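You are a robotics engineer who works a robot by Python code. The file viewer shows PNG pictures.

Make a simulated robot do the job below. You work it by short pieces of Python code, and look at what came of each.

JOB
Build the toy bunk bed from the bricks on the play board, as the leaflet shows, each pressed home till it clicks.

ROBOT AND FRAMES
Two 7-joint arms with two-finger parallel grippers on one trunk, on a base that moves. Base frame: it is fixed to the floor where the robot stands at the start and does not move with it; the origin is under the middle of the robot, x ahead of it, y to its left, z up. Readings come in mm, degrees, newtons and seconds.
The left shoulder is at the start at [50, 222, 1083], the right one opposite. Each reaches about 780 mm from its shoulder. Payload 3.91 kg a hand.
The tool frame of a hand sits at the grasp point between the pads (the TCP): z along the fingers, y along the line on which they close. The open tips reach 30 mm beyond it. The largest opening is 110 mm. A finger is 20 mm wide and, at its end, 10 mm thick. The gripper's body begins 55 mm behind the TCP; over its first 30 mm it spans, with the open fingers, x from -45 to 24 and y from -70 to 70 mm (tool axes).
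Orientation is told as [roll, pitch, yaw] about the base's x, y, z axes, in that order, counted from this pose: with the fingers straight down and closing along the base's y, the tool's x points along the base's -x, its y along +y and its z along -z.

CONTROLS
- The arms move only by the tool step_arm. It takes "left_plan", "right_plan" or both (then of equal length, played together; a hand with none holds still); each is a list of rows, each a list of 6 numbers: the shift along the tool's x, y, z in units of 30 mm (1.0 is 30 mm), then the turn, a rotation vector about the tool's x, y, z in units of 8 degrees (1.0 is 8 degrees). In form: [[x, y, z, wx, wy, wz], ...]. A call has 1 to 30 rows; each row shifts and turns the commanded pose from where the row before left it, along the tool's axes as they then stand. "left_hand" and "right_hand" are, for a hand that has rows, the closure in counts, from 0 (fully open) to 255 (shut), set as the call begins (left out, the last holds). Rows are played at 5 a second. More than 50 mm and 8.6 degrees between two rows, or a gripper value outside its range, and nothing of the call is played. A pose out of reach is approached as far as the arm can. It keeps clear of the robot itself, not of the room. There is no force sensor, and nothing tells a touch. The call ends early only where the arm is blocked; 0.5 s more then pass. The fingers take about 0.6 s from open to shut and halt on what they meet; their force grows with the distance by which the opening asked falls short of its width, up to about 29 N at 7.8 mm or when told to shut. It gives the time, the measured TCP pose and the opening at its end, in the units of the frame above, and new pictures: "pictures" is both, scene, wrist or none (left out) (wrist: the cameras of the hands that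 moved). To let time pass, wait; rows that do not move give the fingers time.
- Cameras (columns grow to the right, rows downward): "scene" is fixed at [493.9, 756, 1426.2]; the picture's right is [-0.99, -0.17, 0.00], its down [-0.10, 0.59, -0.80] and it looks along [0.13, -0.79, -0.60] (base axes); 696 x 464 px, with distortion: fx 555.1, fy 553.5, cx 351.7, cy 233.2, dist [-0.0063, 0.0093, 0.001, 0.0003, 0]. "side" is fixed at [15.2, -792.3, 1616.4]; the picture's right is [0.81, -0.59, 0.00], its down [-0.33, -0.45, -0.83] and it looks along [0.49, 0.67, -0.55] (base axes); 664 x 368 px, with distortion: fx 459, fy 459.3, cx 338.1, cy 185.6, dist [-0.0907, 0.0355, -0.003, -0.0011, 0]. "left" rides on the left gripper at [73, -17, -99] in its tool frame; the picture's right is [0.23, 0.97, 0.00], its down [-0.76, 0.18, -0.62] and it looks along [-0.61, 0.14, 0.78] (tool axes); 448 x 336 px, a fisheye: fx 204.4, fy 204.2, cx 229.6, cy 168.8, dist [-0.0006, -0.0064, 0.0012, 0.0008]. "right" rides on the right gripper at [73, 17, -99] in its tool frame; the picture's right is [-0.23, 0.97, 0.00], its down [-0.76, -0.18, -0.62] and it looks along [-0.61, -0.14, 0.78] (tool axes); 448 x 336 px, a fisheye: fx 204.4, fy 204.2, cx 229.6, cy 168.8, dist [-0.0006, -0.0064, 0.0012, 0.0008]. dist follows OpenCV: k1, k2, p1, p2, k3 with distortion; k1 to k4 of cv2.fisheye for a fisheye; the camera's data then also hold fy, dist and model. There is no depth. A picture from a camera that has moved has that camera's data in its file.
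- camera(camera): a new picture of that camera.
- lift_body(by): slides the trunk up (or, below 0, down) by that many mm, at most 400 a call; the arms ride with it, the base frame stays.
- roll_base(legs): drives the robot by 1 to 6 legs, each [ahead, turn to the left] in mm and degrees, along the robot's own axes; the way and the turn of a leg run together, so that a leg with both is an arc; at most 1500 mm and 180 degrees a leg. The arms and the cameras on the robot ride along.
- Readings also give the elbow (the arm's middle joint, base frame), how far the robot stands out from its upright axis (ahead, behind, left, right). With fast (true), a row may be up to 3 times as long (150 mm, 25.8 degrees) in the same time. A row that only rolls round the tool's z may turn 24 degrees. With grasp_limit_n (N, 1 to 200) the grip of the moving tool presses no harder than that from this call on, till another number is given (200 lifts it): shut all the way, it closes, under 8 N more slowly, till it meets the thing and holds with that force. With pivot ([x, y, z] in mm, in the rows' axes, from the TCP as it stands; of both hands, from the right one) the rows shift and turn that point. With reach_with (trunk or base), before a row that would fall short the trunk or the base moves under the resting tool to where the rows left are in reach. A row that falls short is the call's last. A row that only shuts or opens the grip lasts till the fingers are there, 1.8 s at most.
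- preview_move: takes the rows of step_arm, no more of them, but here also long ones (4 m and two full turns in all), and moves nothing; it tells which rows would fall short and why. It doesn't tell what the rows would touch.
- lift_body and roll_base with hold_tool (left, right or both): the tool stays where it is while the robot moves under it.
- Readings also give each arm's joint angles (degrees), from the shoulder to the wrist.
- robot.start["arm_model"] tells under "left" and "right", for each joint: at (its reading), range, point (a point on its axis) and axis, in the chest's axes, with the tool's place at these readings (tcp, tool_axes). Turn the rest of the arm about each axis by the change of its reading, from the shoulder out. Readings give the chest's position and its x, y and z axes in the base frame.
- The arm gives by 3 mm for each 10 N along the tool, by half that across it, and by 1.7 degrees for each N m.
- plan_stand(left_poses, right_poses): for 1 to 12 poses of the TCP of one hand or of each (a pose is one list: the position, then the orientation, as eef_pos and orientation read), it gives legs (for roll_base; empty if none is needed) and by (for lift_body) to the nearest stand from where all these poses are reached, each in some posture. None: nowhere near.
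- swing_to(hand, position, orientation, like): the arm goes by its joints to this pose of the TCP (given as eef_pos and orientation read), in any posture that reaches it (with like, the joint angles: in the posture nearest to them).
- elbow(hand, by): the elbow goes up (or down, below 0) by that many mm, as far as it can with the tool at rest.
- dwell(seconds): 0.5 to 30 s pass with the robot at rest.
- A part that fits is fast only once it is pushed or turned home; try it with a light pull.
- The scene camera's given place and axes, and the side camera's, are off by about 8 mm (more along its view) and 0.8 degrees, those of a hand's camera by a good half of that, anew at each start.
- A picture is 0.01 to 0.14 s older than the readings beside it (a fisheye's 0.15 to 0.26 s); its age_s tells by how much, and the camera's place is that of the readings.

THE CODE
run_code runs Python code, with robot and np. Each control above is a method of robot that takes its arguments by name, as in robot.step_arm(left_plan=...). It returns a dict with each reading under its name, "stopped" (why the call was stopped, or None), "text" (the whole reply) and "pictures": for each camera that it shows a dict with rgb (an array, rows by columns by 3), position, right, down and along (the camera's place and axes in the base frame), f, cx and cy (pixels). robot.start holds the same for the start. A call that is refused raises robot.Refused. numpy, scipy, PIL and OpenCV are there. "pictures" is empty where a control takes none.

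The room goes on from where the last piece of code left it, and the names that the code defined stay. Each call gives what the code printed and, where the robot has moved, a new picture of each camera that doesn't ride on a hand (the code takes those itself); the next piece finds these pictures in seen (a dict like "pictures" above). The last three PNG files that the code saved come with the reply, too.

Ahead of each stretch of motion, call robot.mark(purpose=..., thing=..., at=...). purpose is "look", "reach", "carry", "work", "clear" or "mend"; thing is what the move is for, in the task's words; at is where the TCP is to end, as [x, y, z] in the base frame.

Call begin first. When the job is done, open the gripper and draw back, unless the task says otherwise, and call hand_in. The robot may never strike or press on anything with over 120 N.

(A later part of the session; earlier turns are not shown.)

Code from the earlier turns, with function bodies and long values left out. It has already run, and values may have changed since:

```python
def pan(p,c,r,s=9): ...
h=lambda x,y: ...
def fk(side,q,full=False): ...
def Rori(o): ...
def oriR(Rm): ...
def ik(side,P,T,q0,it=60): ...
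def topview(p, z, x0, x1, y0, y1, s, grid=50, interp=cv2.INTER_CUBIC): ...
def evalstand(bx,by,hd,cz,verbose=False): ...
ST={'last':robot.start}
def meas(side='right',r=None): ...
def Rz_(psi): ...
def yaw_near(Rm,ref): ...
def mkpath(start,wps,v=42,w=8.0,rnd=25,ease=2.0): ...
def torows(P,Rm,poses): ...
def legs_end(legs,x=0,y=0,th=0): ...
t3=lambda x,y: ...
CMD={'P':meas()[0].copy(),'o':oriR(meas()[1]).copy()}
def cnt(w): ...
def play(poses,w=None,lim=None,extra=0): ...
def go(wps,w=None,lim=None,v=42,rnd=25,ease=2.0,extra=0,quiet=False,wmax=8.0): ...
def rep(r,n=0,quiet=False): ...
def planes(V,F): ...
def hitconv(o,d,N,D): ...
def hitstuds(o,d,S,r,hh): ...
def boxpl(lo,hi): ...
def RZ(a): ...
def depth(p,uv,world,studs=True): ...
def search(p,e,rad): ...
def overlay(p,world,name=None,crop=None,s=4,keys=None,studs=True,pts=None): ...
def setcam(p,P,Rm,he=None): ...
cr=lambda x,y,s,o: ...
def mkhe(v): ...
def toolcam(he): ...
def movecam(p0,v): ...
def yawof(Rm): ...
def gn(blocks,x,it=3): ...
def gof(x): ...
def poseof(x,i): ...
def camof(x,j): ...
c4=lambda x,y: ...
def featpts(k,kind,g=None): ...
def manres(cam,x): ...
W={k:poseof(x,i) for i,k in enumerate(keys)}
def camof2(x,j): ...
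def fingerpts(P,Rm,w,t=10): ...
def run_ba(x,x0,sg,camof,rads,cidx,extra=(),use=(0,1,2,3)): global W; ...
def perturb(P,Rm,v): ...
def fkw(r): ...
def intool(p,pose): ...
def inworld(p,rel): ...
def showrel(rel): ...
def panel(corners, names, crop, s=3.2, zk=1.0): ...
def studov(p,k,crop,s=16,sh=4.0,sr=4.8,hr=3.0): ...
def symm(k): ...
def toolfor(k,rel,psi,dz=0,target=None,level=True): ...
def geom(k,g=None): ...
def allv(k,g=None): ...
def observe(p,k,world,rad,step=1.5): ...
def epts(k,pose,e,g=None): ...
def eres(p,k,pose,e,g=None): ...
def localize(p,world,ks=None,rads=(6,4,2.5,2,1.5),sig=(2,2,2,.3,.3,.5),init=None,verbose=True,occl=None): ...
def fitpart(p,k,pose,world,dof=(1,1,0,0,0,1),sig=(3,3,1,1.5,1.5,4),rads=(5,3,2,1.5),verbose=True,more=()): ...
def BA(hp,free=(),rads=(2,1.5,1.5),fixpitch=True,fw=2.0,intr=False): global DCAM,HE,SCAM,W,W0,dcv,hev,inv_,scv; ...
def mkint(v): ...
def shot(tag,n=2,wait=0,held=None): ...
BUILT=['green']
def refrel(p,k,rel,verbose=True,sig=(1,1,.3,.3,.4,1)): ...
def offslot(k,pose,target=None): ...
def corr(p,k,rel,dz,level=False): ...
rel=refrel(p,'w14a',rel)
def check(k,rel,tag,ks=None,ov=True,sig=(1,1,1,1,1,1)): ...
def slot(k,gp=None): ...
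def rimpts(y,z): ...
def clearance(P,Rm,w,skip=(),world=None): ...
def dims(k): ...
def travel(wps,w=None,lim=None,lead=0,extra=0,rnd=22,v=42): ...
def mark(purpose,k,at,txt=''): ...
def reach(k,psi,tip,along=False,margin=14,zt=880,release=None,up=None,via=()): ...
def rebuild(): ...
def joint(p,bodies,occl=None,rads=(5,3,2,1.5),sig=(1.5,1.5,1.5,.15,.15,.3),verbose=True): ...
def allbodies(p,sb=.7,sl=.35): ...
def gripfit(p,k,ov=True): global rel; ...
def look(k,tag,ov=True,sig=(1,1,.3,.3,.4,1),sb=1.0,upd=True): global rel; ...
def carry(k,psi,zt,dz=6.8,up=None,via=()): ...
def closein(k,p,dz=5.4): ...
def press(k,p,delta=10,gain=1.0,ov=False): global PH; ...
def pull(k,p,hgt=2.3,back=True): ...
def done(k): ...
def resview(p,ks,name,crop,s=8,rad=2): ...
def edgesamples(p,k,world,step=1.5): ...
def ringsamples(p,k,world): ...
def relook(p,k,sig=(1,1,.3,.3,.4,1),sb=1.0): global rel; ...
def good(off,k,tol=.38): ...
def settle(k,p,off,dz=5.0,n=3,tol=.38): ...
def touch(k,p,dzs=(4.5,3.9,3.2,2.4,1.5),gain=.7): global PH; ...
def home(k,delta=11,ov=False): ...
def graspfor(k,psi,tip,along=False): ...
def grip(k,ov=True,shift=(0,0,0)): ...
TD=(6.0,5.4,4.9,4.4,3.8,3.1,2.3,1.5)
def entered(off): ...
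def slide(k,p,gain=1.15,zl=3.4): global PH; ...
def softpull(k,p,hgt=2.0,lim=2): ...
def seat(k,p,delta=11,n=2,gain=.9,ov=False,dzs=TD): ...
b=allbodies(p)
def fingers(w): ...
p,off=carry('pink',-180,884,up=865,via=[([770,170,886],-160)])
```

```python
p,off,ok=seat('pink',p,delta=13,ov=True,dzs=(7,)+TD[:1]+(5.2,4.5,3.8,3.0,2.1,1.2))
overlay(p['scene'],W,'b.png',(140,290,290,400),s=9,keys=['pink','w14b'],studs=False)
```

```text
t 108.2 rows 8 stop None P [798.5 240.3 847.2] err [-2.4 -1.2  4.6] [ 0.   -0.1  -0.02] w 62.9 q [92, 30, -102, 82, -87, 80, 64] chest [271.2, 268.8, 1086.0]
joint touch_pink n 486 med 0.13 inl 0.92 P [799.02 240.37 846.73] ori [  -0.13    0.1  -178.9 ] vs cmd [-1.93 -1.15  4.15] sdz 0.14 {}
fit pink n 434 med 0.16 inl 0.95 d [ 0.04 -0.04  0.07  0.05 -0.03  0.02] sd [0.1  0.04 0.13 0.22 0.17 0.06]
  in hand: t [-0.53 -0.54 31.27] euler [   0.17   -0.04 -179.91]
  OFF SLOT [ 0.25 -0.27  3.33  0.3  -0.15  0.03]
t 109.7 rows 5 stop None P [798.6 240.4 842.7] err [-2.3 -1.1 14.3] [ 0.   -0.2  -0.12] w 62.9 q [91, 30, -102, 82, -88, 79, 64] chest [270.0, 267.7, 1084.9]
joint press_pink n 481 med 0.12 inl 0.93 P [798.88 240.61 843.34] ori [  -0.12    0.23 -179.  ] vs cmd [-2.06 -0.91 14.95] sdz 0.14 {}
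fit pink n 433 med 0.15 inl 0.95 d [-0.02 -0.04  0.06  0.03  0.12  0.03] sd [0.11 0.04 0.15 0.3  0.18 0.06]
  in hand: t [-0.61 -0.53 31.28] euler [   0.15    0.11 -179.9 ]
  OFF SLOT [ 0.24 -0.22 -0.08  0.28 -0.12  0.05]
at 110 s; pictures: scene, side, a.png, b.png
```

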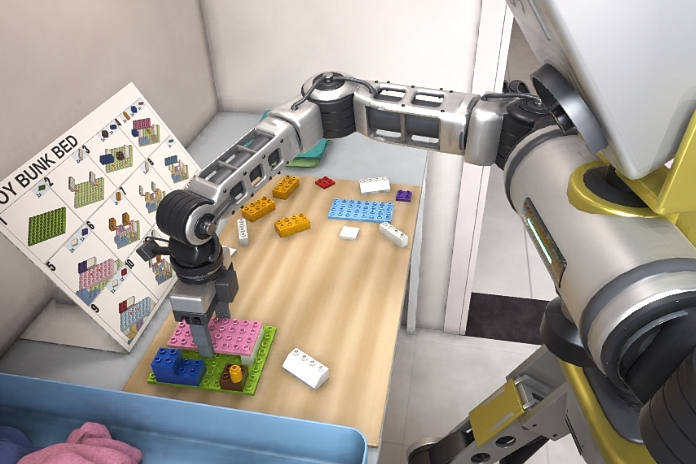

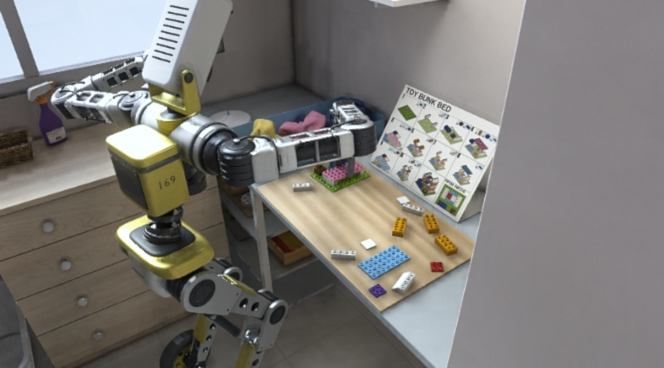

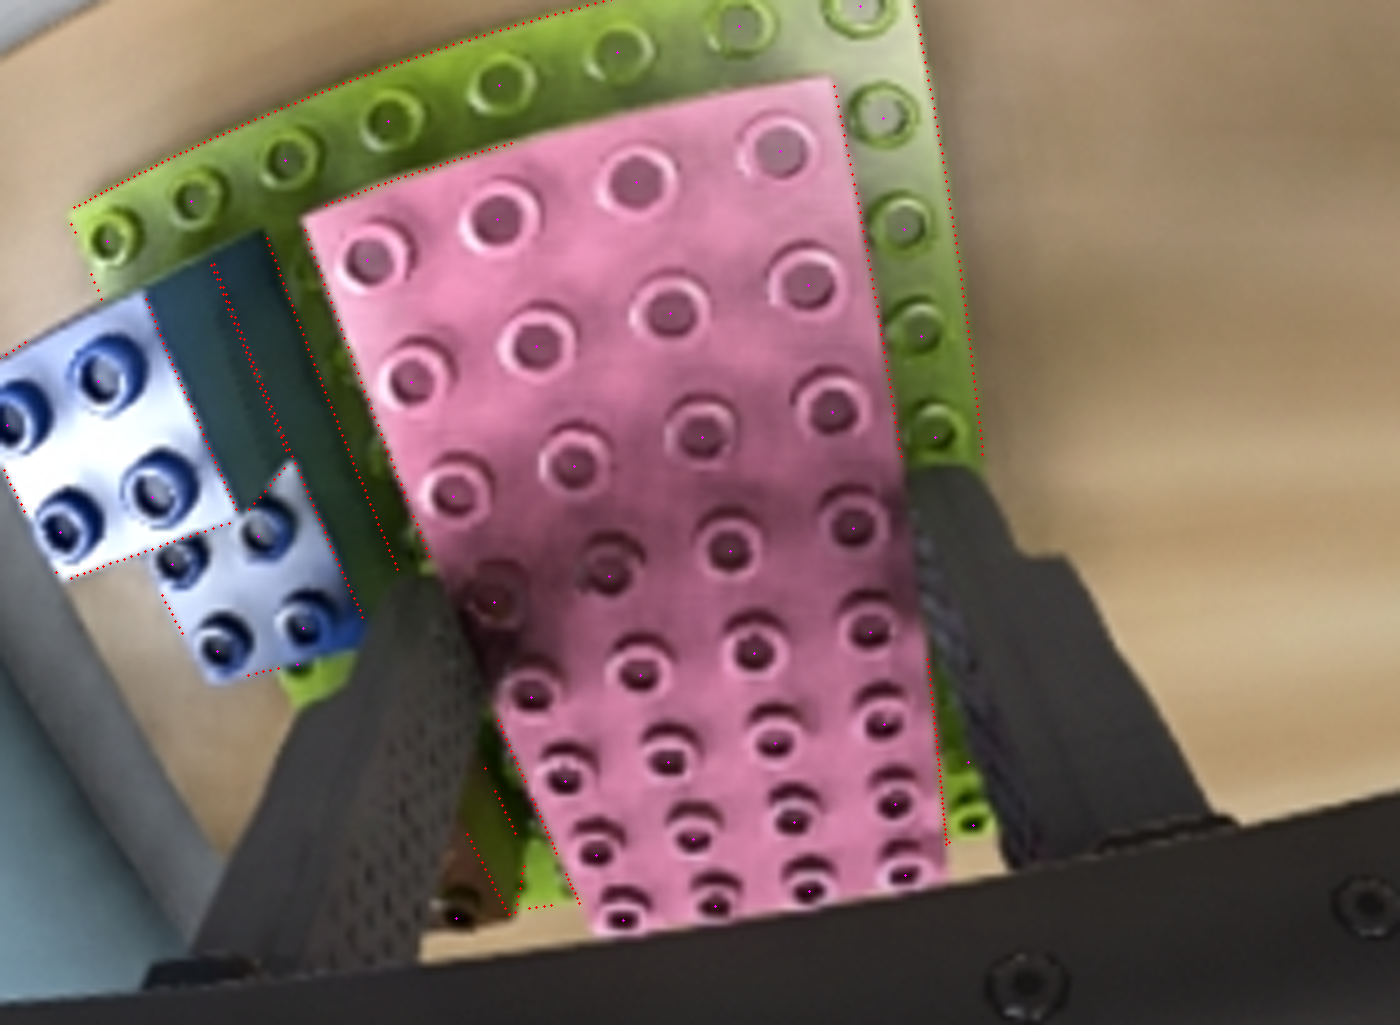

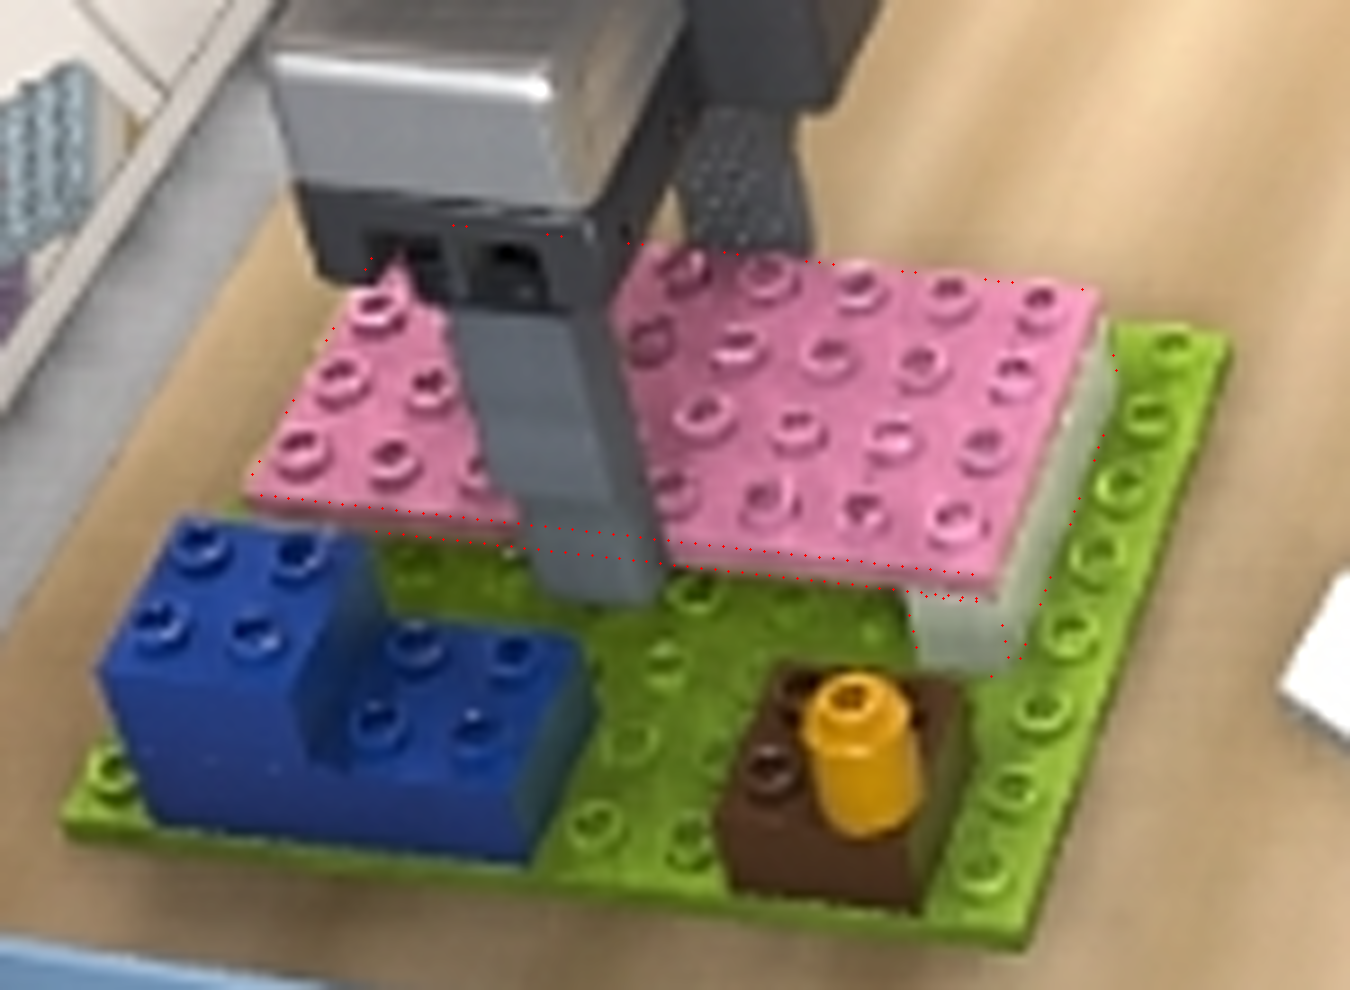

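```python
assert pull('pink',p)
for ps in (-180,-90):
    Pg,y,wd=graspfor('purple',ps,4.2); print(Pg,y,clearance(Pg,Rz_(y),44,skip=('purple',)))
OFFG=np.array([-1.0,-.3,1.2])
reach('purple',-180,4.2,margin=12,zt=862,up=880,release=69,via=[([700,20,875],-180)])
go([(CMD['P'],CMD['o'])],quiet=True)
def at(k,ov=True):
    p=shot('at_'+k); b=allbodies(p); b[k]=([k],1.0); joint(p,b); r_=intool(p,W[k]); showrel(r_)
    if ov: overlay(p,W,'a.png',(60,20,400,230),s=4)
    return p,r_
p,r_=at('purple')
```

```text
t 111.0 rows 4 stop None P [800.3 240.7 845.1] err [-0.6 -0.8 -0.2] [-0.2   0.1  -0.12] w 62.9 q [91, 30, -101, 82, -87, 80, 64] chest [271.5, 268.2, 1084.7]
loc pull_pink n 480 med 0.11 inl 0.94 P [798.88 240.45 843.31] ori [  -0.27    0.22 -179.01] vs cmd [-2.07 -1.08 -2.03] sd [0.14 0.17 0.16]
fit pink n 432 med 0.15 inl 0.95 d [-0.02 -0.02  0.08  0.07  0.1   0.03] sd [0.11 0.04 0.15 0.32 0.18 0.06]
  hand rose by (reading) 3.2 ; part against the build [ 0.23 -0.28 -0.08  0.45 -0.14  0.03] slip [-0.02  0.01 -0.08]
[ 558.07724096 -219.49910506  820.73209957] -181.43533618784045 [(6.9, 'lblue'), (22.1, 'slopeB'), (78.8, 'w14d')]
[ 558.07724096 -219.49910506  820.73209957] -91.43533618784045 [(6.6, 'slopeB'), (25.5, 'lblue'), (108.0, 'w14d')]
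grasp [ 558.1 -219.5  820.7] -181.4 [(6.9, 'lblue'), (22.1, 'slopeB'), (78.8, 'w14d')]
t 112.7 rows 3 stop None P [800.3 240.1 864.6] err [-0.6 -1.4 -0. ] [-0.1  -0.1  -0.02] w 68.7 q [93, 31, -100, 83, -86, 82, 64] chest [271.3, 268.2, 1084.7]
t 116.3 rows 16 stop None P [ 559.3 -218.6  820.4] err [0.2 0.6 0.9] [-0.   -0.1   0.04] w 43.7 q [98, 126, -108, 115, -99, 81, 5] chest [271.4, 268.2, 1084.9]
picture still changing 0.005985597363945578
joint at_purple n 959 med 0.11 inl 0.98 P [ 560.81 -219.89  819.97] ori [  0.02   0.23 178.81] vs cmd [ 1.73 -0.69  0.44] sdz 0.19 {'slopeB': [-0.2, 0.1, 0.4], 'purple': [0.3, -0.4, 0.5]}
  in hand: t [-2.53  0.08 33.43] euler [   0.02    0.23 -179.76]
at 117 s; pictures: scene, side, a.png
```

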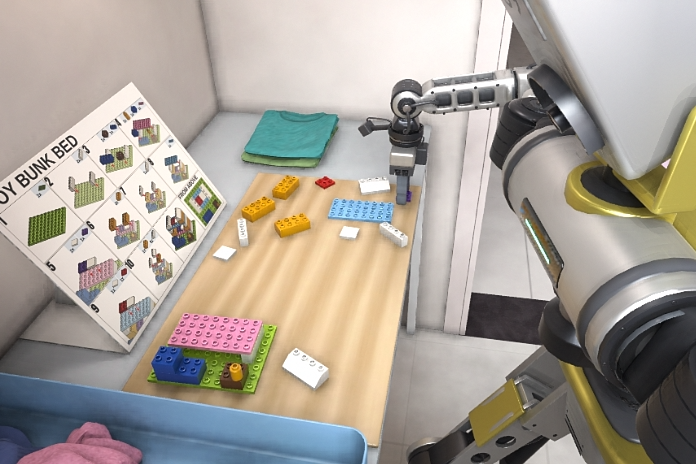

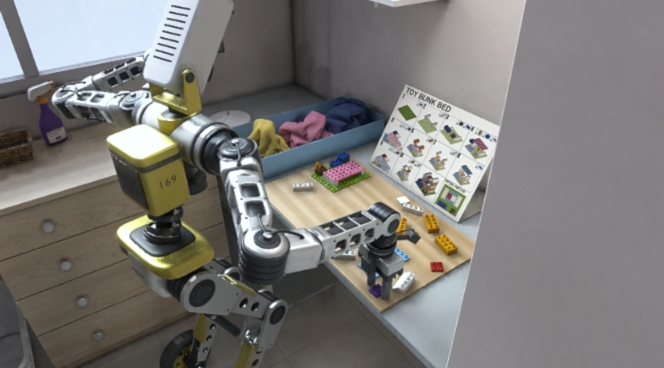

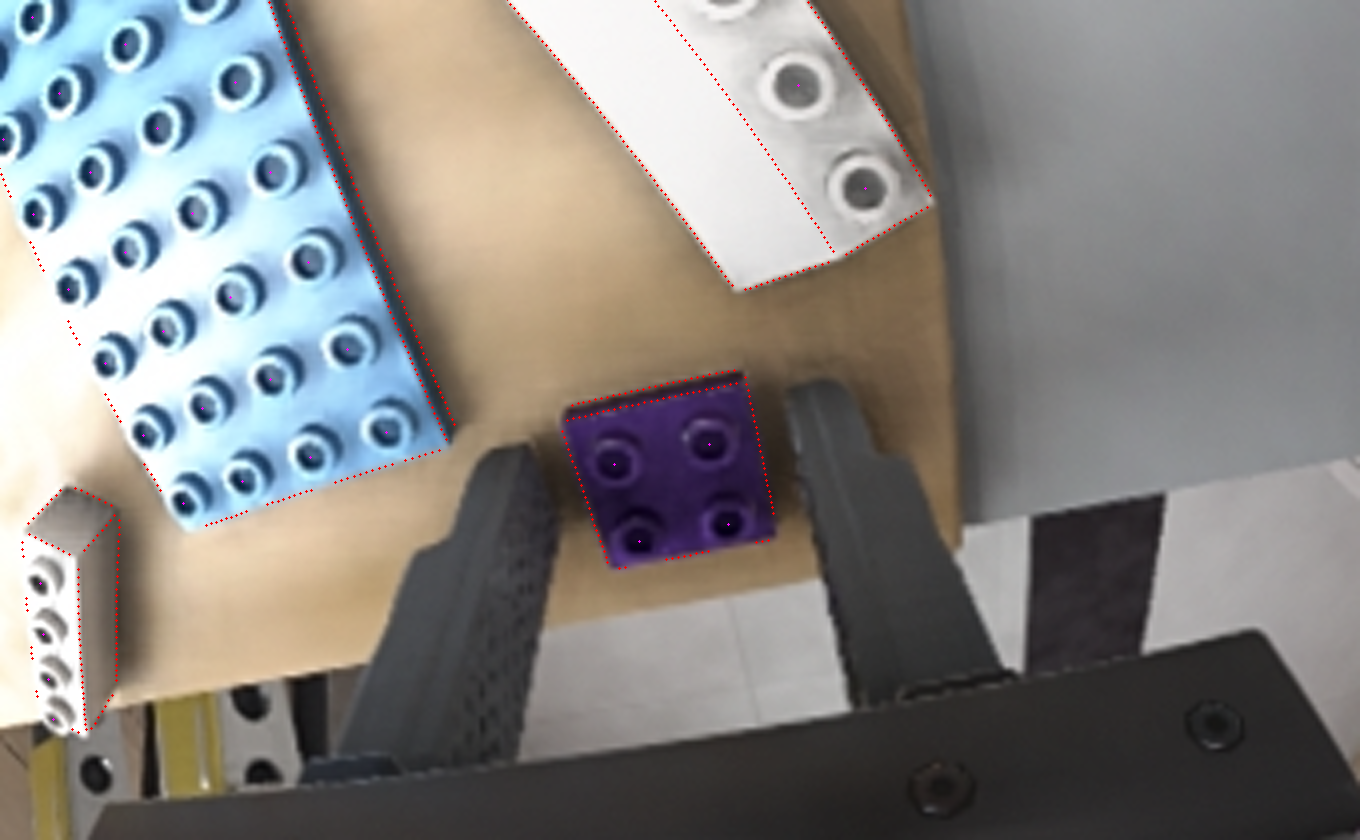

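```python
def centre(r_,zrel,xrel=0):
    d=r_[0]-[xrel,-.5,zrel]
    if np.abs(d).max()>.6: go([(CMD['P']+Rori(CMD['o'])@d,CMD['o'])],quiet=True)
centre(r_,34.5)
p=grip('purple',ov=False)
assert abs(rel[0][1]+.5)<1 and 33<rel[0][2]<35.8
OFFB=np.array([-1.3,-.7,1.2])
p,off=carry('purple',-180,884,up=860,via=[([690,20,880],-180)])
```

```text
t 118.3 rows 1 stop None P [ 555.  -219.2  820.5] err [-1.5  0.5 -0.1] [-0.   -0.1   0.04] w 31.0 q [100, 127, -109, 116, -100, 82, 5] chest [271.2, 269.5, 1085.9]
joint grip_purple n 887 med 0.11 inl 0.97 P [ 557.38 -220.22  820.81] ori [  0.04   0.14 178.75] vs cmd [ 0.84 -0.51  0.2 ] sdz 0.21 {'purple': [-0.2, -0.7, -0.2]}
  in hand: t [ 0.8  -0.59 34.28] euler [   0.04    0.14 -179.87]
place [814.7 241.8 858.4] [   0.     0.  -179.1] finger room when home [(-1.5, 'pink'), (20.5, 'blue22'), (24.1, 'green')]
t 122.2 rows 16 stop None P [812.5 240.8 859. ] err [-2.2 -1.   0.6] [-0.2   0.1  -0.43] w 31.0 q [93, 29, -101, 79, -86, 81, 62] chest [272.2, 268.6, 1083.8]
joint hover_purple n 655 med 0.15 inl 0.92 P [812.39 242.34 859.16] ori [   0.2    -0.04 -179.67] vs cmd [-2.27  0.53  0.75] sdz 0.13 {'build': [-0.0, -1.5, -0.0]}
fit purple n 113 med 0.1 inl 0.96 d [-0.08 -0.08 -0.05  0.   -0.1  -0.02] sd [0.18 0.18 0.28 0.3  0.36 0.5 ]
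  in hand: t [ 0.73 -0.51 34.33] euler [   0.05    0.04 -179.89]
  OFF SLOT [-0.97  2.51  6.29 -0.15  0.08 -0.58]
at 122 s; pictures: scene, side, a.png
```

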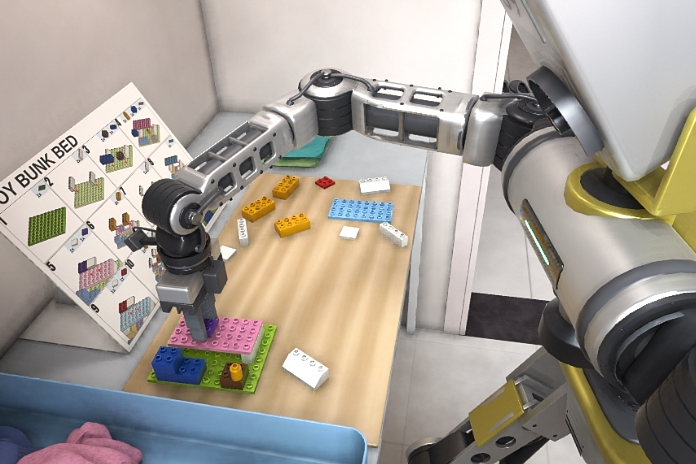

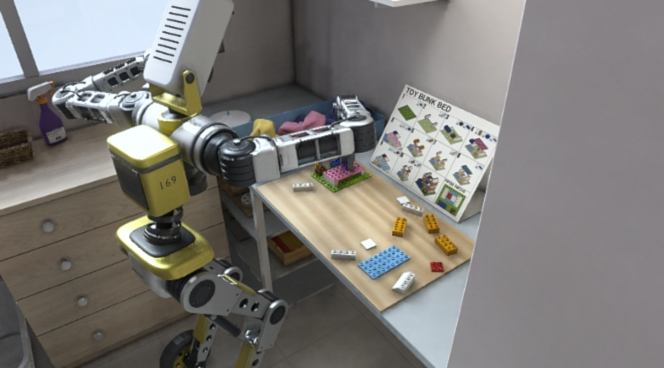

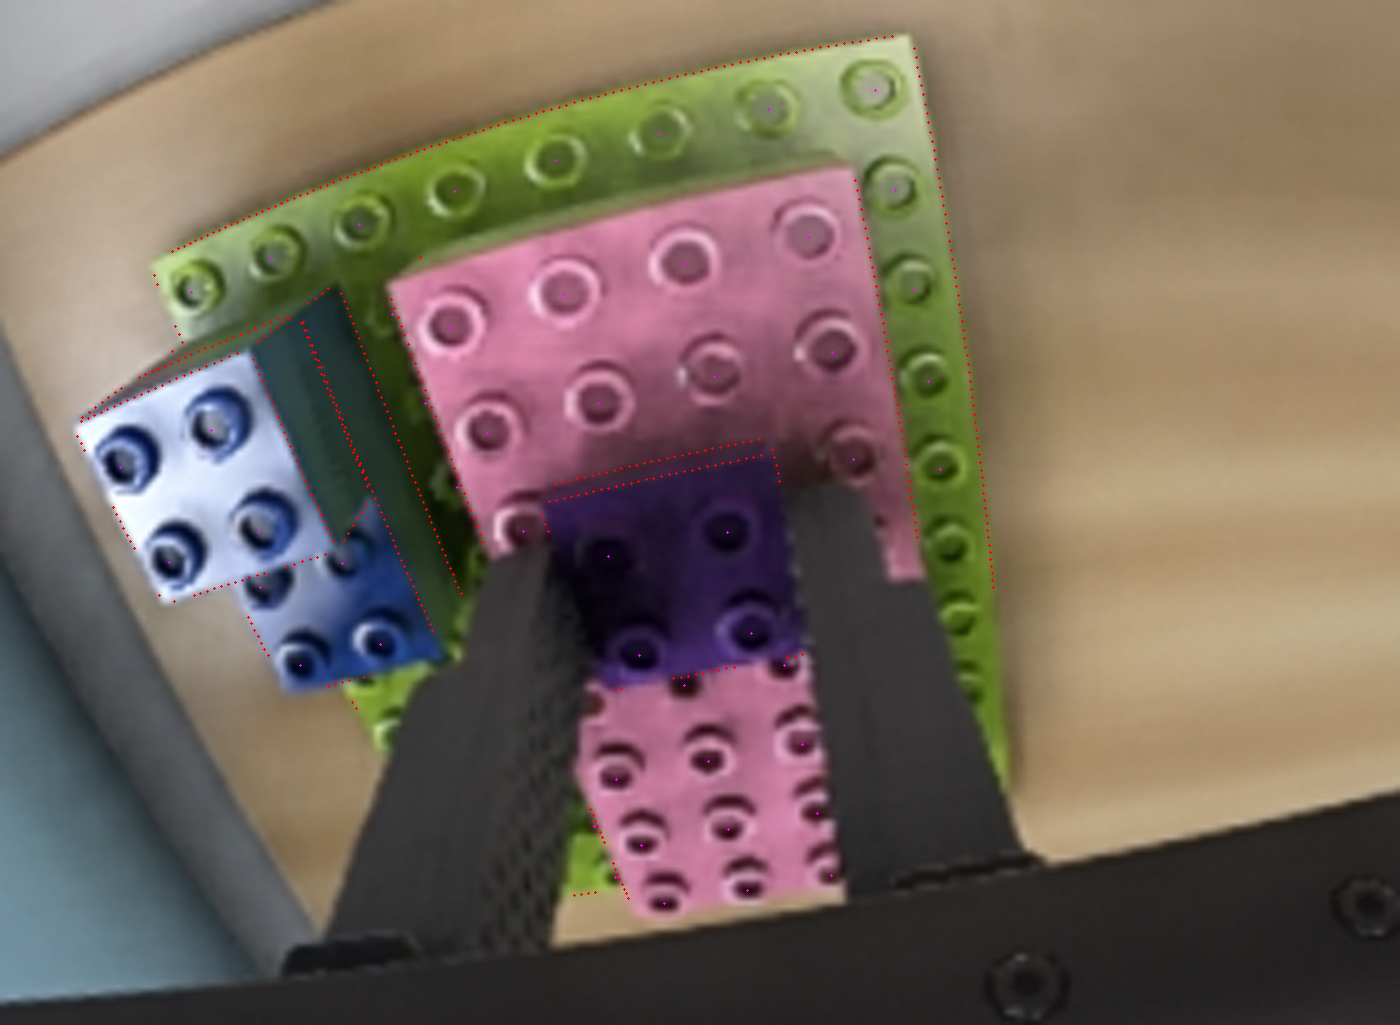

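```python
p,off=closein('purple',p,5.6)
p,off,ok=seat('purple',p,delta=5,ov=True,dzs=TD[2:])
```

```text
t 123.0 rows 1 stop None P [814.  239.3 857.7] err [-1.7 -0.  -0. ] [-0.2  -0.01 -0.02] w 31.0 q [93, 29, -101, 79, -86, 81, 60] chest [272.2, 268.6, 1083.8]
joint near_purple n 700 med 0.16 inl 0.93 P [813.53 238.52 857.87] ori [   0.25    0.04 -178.67] vs cmd [-2.15 -0.79  0.15] sdz 0.13 {'build': [-0.0, -0.8, 0.1]}
fit purple n 112 med 0.1 inl 0.99 d [-0.    0.04 -0.01 -0.   -0.07  0.04] sd [0.18 0.17 0.28 0.3  0.36 0.48]
  in hand: t [ 0.73 -0.56 34.34] euler [   0.05   -0.03 -179.85]
  OFF SLOT [ 0.17 -0.57  4.99 -0.2  -0.07  0.35]
t 124.7 rows 6 stop None P [814.5 237.8 856.7] err [-1.  -2.   2.5] [-0.2  -0.   -0.36] w 31.0 q [93, 29, -101, 78, -86, 81, 61] chest [272.1, 268.6, 1083.8]
joint touch_purple n 710 med 0.15 inl 0.93 P [813.71 238.52 856.37] ori [   0.2     0.07 -179.24] vs cmd [-1.81 -1.3   2.15] sdz 0.13 {'build': [0.1, -0.4, -0.1]}
fit purple n 120 med 0.07 inl 0.96 d [-0.03  0.02 -0.02  0.   -0.06  0.08] sd [0.17 0.17 0.27 0.3  0.36 0.48]
  in hand: t [ 0.7  -0.58 34.36] euler [   0.05   -0.09 -179.77]
  OFF SLOT [ 0.23 -0.08  3.48 -0.16 -0.16 -0.03]
t 125.6 rows 2 stop None P [814.3 239.  854. ] err [-1.2 -0.8  6.3] [ 0.   -0.1  -0.26] w 31.0 q [92, 29, -101, 78, -86, 80, 61] chest [270.4, 268.0, 1082.5]
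joint press_purple n 713 med 0.15 inl 0.93 P [813.67 238.47 854.29] ori [   0.12    0.17 -179.17] vs cmd [-1.85 -1.35  6.57] sdz 0.12 {}
fit purple n 128 med 0.08 inl 0.95 d [-0.11  0.02 -0.22 -0.05  0.01 -0.17] sd [0.29 0.2  0.57 0.65 0.57 0.51]
  in hand: t [ 0.61 -0.57 34.56] euler [ -0.    -0.01 179.98]
  OFF SLOT [ 0.17 -0.06  1.2  -0.12 -0.19 -0.3 ]
at 126 s; pictures: scene, side, a.png
```

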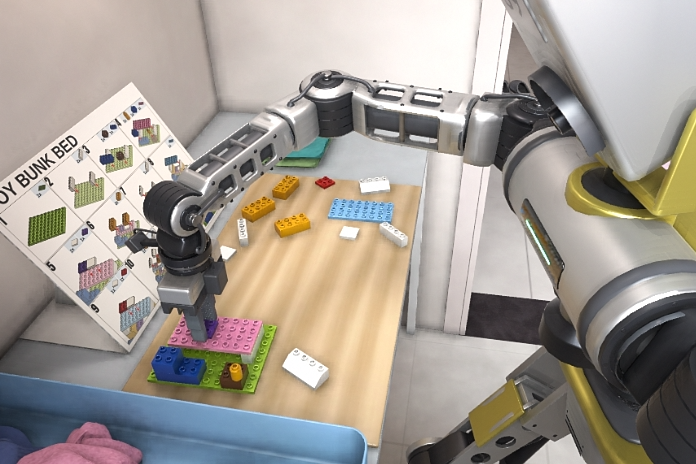

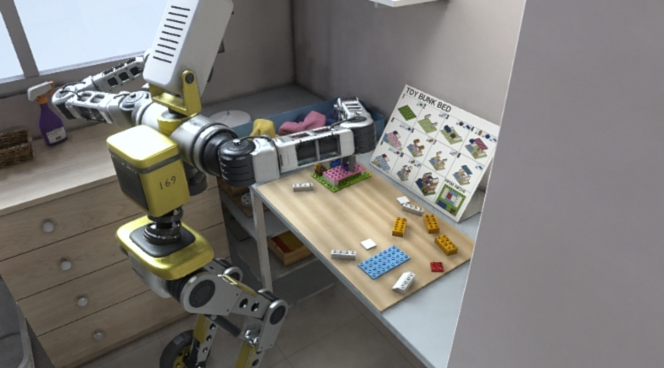

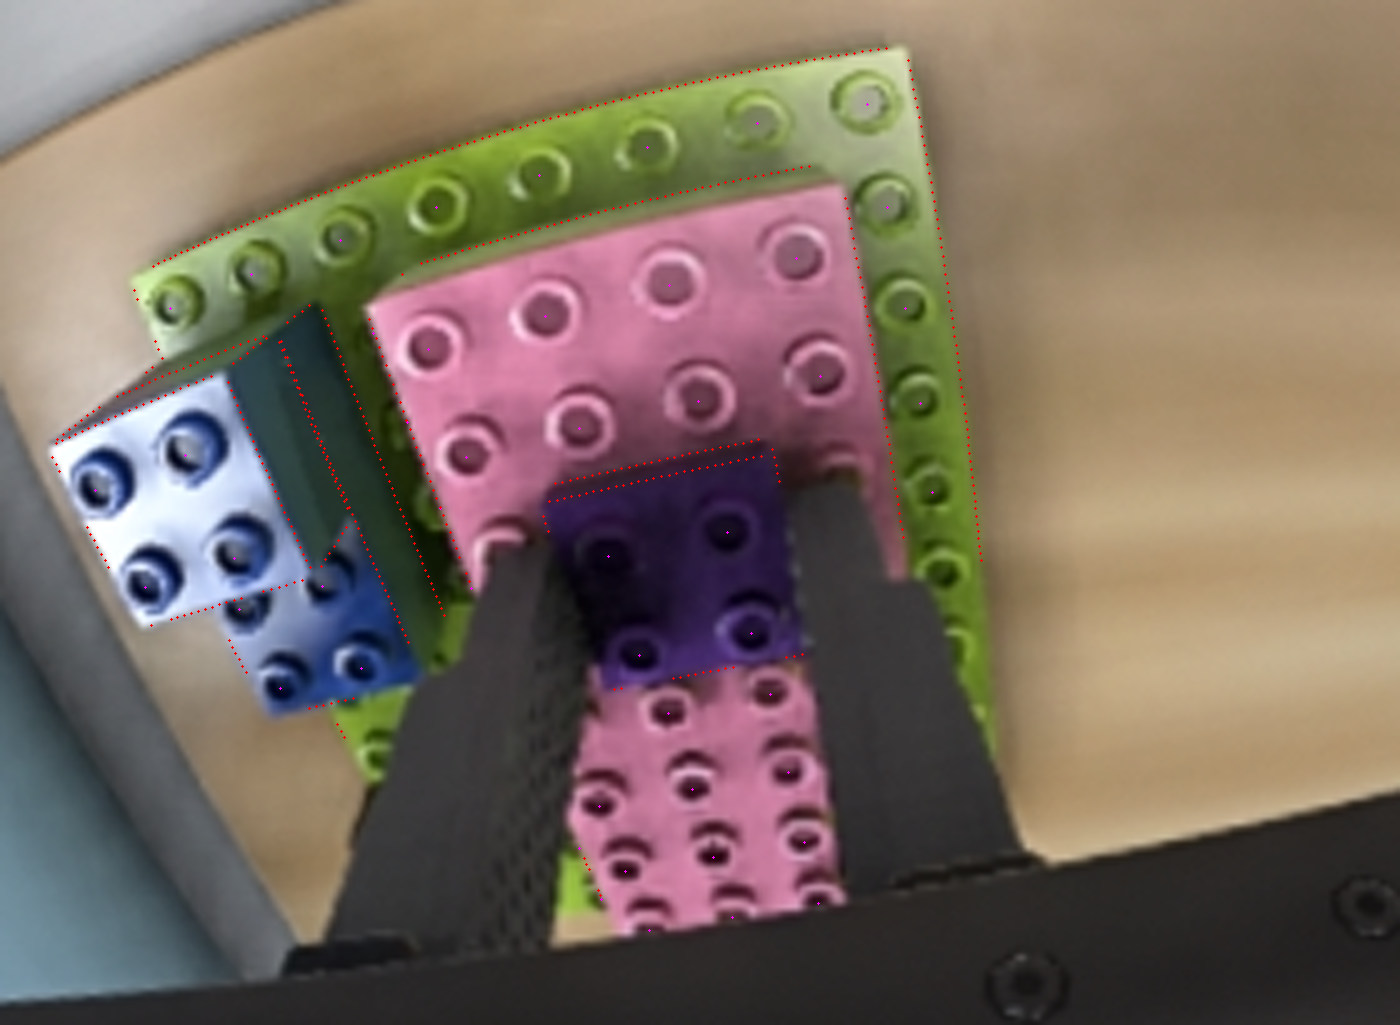

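```python
def tippress(k,p,ztop,delta=11,wp=8):
    """p: picture with the tips on the neighbouring studs; ztop: height of the pressed face above those"""
    o=CMD['o'].copy(); zt=p['tool'][0][2]; offz=p['cmd'][0][2]-p['cmd'][0][2]; zc=PH[2]+(zt-(slot(k)[0][2]+rel[0][2]))
    xy=PH[:2]+(Rori(o)@np.array([rel[0][0],0,0]))[:2]
    mark('work',k,np.r_[xy,zc+ztop],': press home with the fingertips')
    go([(np.r_[PH[:2],zc-.3],o)],v=7,ease=.01,quiet=True)
    poses=[(CMD['P'].copy(),Rori(o))]+[(np.r_[PH[:2]+(xy-PH[:2])*f,zc+dz],Rori(o)) for f,dz in ((0,5),(1,ztop+6))]
    r,_,_=play(poses,w=38,lim=200); CMD['P']=poses[-1][0].copy()
    poses=[(np.r_[xy,zc+ztop+dz],Rori(o)) for dz in (6,5,2.5,0,-3,-6,-9,-delta)]
    r,_,_=play(poses,w=wp,extra=2); CMD['P']=poses[-1][0].copy(); rep(r)
    q=shot('tip_'+k); W[k]=slot(k); b=allbodies(q); b['build']=(list(BUILT)+[k],1.0); joint(q,b)
    print('  tips above the neighbouring studs:',round(q['tool'][0][2]-zt,2),'home would be',ztop)
    pose=fitpart(q,k,slot(k),W,dof=(1,)*6,sig=(.15,.15,1.5,.5,.5,.3),rads=(2.5,2,1.5)); print('  OFF SLOT',offslot(k,pose))
    overlay(q,W,'a.png',(130,50,330,215),s=6)
    return q,zt
q,ZT=tippress('purple',p,6.4)
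```

```text
t 129.6 rows 0 stop None P [816.  238.6 860.9] err [-0.2 -1.2 11.4] [ 0.11 -0.4  -0.26] w 7.5 q [93, 29, -101, 78, -86, 81, 61] chest [270.5, 269.4, 1083.5]
joint tip_purple n 808 med 0.17 inl 0.92 P [815.06 238.3  860.58] ori [  -0.12    0.47 -179.03] vs cmd [-1.19 -1.53 11.04] sdz 0.12 {'build': [0.3, 0.5, 0.1]}
  tips above the neighbouring studs: 6.29 home would be 6.4
fit purple n 21 med 0.09 inl 0.95 d [ 0.    0.05  0.04  0.02 -0.02  0.04] sd [0.15 0.12 0.54 0.5  0.49 0.29]
  OFF SLOT [ 0.01  0.05  0.04  0.02 -0.02  0.04]
at 130 s; pictures: scene, side, a.png
```

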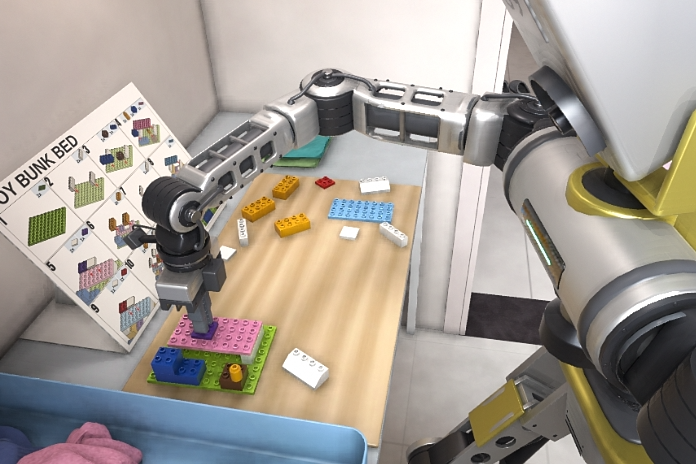

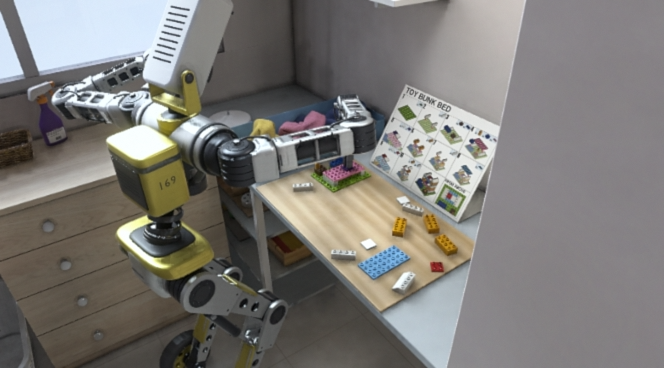

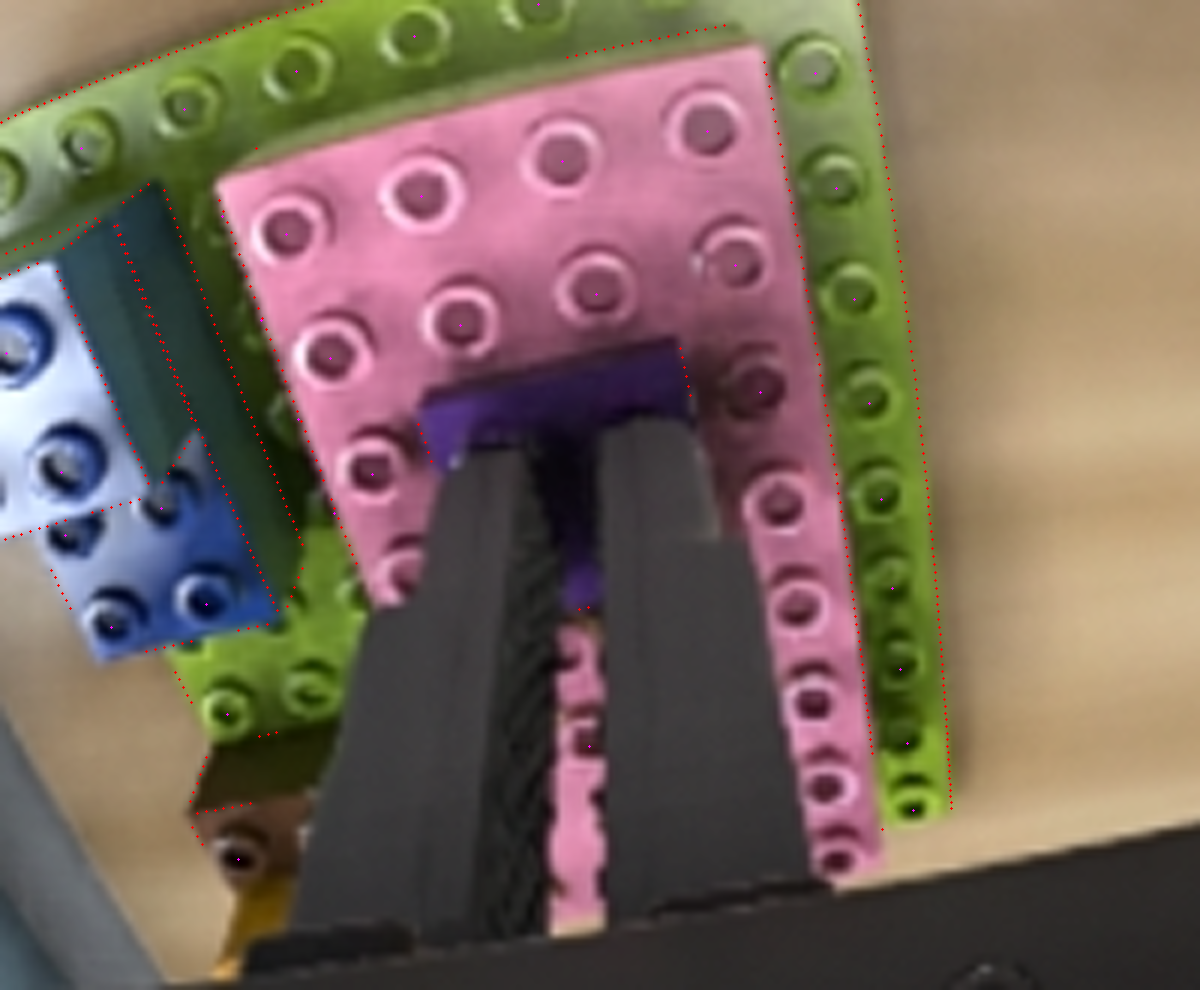

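```python
done('purple')
def reach(k,psi,tip,along=False,margin=14,zt=880,release=None,up=None,via=(),rise=22):
    Pg,y,wd=graspfor(k,psi,tip,along); cl=clearance(Pg,Rz_(y),wd+margin,skip=(k,)); print('grasp',Pg.round(1),round(y,1),cl)
    assert not cl or cl[0][0]>2.5
    Pg=Pg-OFFG; c=CMD['P'].copy(); y0=CMD['o'][2]; lead=1; wps=[]
    zu=max(up or zt,c[2]+rise)
    if release is not None:
        robot.mark(purpose='clear',thing='let go of the part just set',at=[round(float(a),1) for a in np.r_[c[:2],c[2]+rise]])
        if release=='lift': travel([(c+[0,0,rise],CMD['o'])])
        else: travel([(c+[0,0,rise],CMD['o'])],w=release,lim=200,lead=1)
        lead=0
    mark('reach',k,Pg)
    if zu>CMD['P'][2]+3: wps.append((np.r_[c[:2],zu],y0))
    wps+=list(via)+[(np.r_[Pg[:2],zt],y),(Pg,y)]
    travel(wps,w=wd+margin,lim=200,lead=lead,extra=2)
    return at(k,ov=False)
OFFG=np.array([-1.2,0,.6])
p,r_=reach('tileA',-190,4.5,margin=12,zt=862,up=876,release='lift',rise=24,via=[([840,130,876],-187)])
centre(r_,34.5)
p=grip('tileA')
```

```text
grasp [867.7  23.7 821. ] -194.6 [(2.7, 'w14c'), (66.9, 'or2'), (71.8, 'or1')]
t 130.4 rows 2 stop None P [814.2 239.4 873. ] err [-2.  -0.4 -0.5] [-0.1  -0.1  -0.26] w 7.5 q [94, 30, -100, 79, -85, 83, 61] chest [271.4, 267.6, 1082.9]
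t 132.6 rows 9 stop None P [865.6  23.1 820.6] err [-3.3 -0.6  0.2] [0.12 0.07 0.1 ] w 43.6 q [90, 51, -104, 70, -85, 76, 46] chest [271.9, 268.6, 1083.8]
joint at_tileA n 578 med 0.11 inl 0.98 P [866.97  22.75 820.94] ori [ -0.05  -0.19 165.46] vs cmd [-1.96 -0.93  0.51] sdz 0.21 {'tileA': [0.0, 0.1, 0.4]}
  in hand: t [ 0.6  -1.2  34.41] euler [  -0.05   -0.19 -179.69]
t 134.1 rows 1 stop None P [868.4  23.  821.3] err [-1.3 -1.2  0.8] [0.12 0.07 0.  ] w 30.8 q [90, 51, -104, 70, -85, 76, 46] chest [271.9, 268.6, 1083.8]
joint grip_tileA n 545 med 0.1 inl 0.99 P [867.56  22.86 821.29] ori [ -0.05  -0.15 165.42] vs cmd [-2.13 -1.34  0.76] sdz 0.22 {'tileA': [-0.2, -0.5, -0.3]}
  in hand: t [-0.05 -0.6  34.76] euler [  -0.05   -0.15 -179.97]
at 134 s; pictures: scene, side, g.png
```

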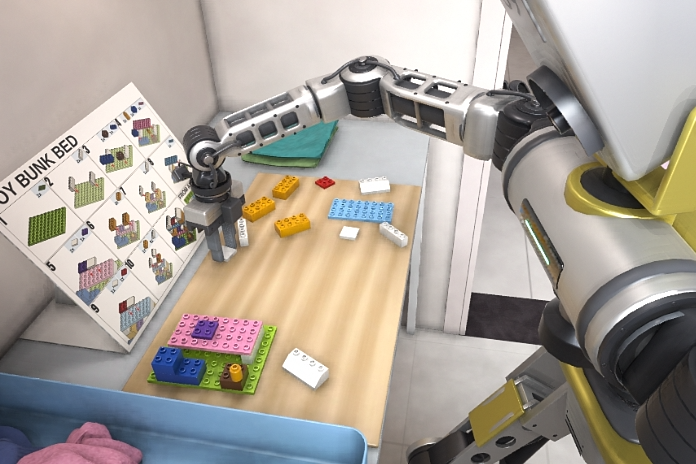

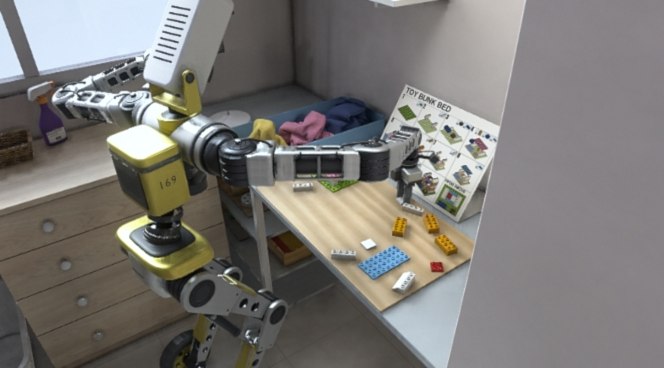

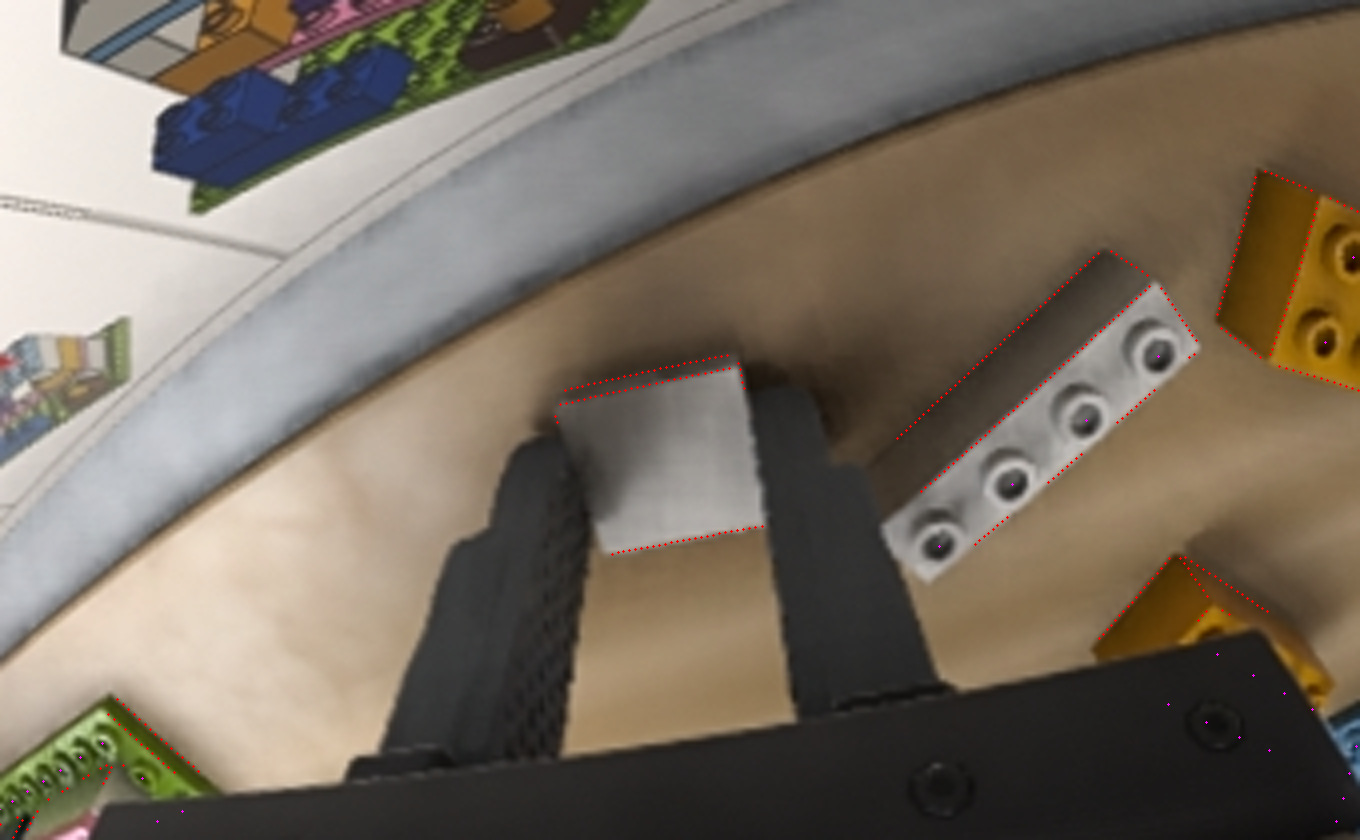

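```python
def carry(k,psi,zt,dz=6.8,up=None,via=(),side=(0,0)):
    Pt,o=toolfor(k,rel,psi,dz=dz,level=False); Pt=Pt-OFFB; c=CMD['P'].copy()
    Rt=Rori(o); print('place',Pt.round(1),o.round(1),'finger room when home',clearance(Pt+OFFB-[0,0,dz],Rt,ST['last']['right_width']+1,skip=(k,)))
    mark('carry',k,Pt-[0,0,dz]); Pt=Pt+[side[0],side[1],0]
    travel([(np.r_[c[:2],up or zt],CMD['o'][2])]+list(via)+[(np.r_[Pt[:2],zt],o),(Pt,o)],extra=3)
    return look(k,'hover')
def touchside(k,p,side,gain=.9):
    """come down a little clear of the neighbour, then slide up to it onto the studs"""
    global PH
    Pc,oc=corr(p,k,rel,0); d=Pc-p['cmd'][0]; Pc[:2]=p['cmd'][0][:2]+gain*d[:2]; s=np.array([side[0],side[1],0.]); z0=CMD['P'][2]-Pc[2]
    st=[(f,z) for f,z in [(1,7.6),(1,6.6),(1,5.4),(1,4.4),(.6,3.6),(.2,3.4),(-.15,3.2),(-.15,2.4),(0,1.5)] if z<z0]
    r,_,_=play([(Pc+f*s+[0,0,z],Rori(oc)) for f,z in st],extra=2); PH=Pc.copy(); CMD['P']=Pc+[0,0,1.5]; CMD['o']=oc; rep(r,len(st))
    return look(k,'touch',ov=False,upd=False)
def slide(k,p,gain=1.15,zl=None):
    global PH
    zl=zl or max(3.4,offslot(k,W[k])[2]-.7)
    Pc,oc=corr(p,k,rel,0); c=CMD['P'].copy(); d=(Pc-p['cmd'][0])[:2]*gain; PH=np.r_[c[:2]+d,PH[2]]
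    mark('work',k,PH,': slide it onto its studs')
    st=[(0,zl),(.4,zl),(.75,zl),(1,zl-.2)]+([(1,3.6)] if zl>4.5 else [])+[(1,2.4),(1,1.5)]
    r,_,_=play([(np.r_[c[:2]+f*d,PH[2]+dz],Rori(oc)) for f,dz in st],extra=2); CMD['P']=PH+[0,0,1.5]; CMD['o']=oc; rep(r,len(st))
    return look(k,'slide',ov=False,upd=False)
def entered(off): return off[2]<3.6 and abs(off[0])<.45 and abs(off[1])<.45
def seat(k,p,delta=11,n=2,gain=.9,ov=False,dzs=TD,side=None):
    p,off=touchside(k,p,side,gain) if side else touch(k,p,dzs=dzs,gain=gain)
    for i in range(n):
        if entered(off): break
        p,off=slide(k,p)
    if not entered(off): print('NOT ENTERED'); return p,off,False
    p,off=home(k,delta,ov=ov)
    return p,off,abs(off[2])<.6
OFFB=np.array([-2.0,-.7,.6])
p,off=carry('tileA',-180,882,dz=9,up=862,via=[([825,130,880],-187)],side=(-1.5,0))
```

```text
place [784.8 239.1 861.7] [   0.     0.  -178.9] finger room when home [(-1.0, 'pink'), (5.8, 'purple'), (24.0, 'w14b')]
t 136.6 rows 9 stop None P [782.1 236.5 864.6] err [-1.2 -2.6  2.9] [-0.1  -0.2  -0.33] w 30.8 q [94, 33, -101, 88, -87, 81, 67] chest [271.9, 268.6, 1083.9]
joint hover_tileA n 995 med 0.15 inl 0.93 P [781.95 236.87 863.63] ori [   0.02    0.18 -179.24] vs cmd [-1.32 -2.21  1.94] sdz 0.11 {'build': [-0.5, 0.3, -0.1]}
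fit tileA n 135 med 0.13 inl 0.96 d [ 0.08 -0.14  0.04  0.   -0.01  0.45] sd [0.15 0.2  0.27 0.3  0.33 0.42]
  in hand: t [ 0.03 -0.47 34.72] euler [  -0.05   -0.16 -179.52]
  OFF SLOT [-0.16 -2.04 10.38 -0.07 -0.33  0.21]
at 137 s; pictures: scene, side, a.png
```

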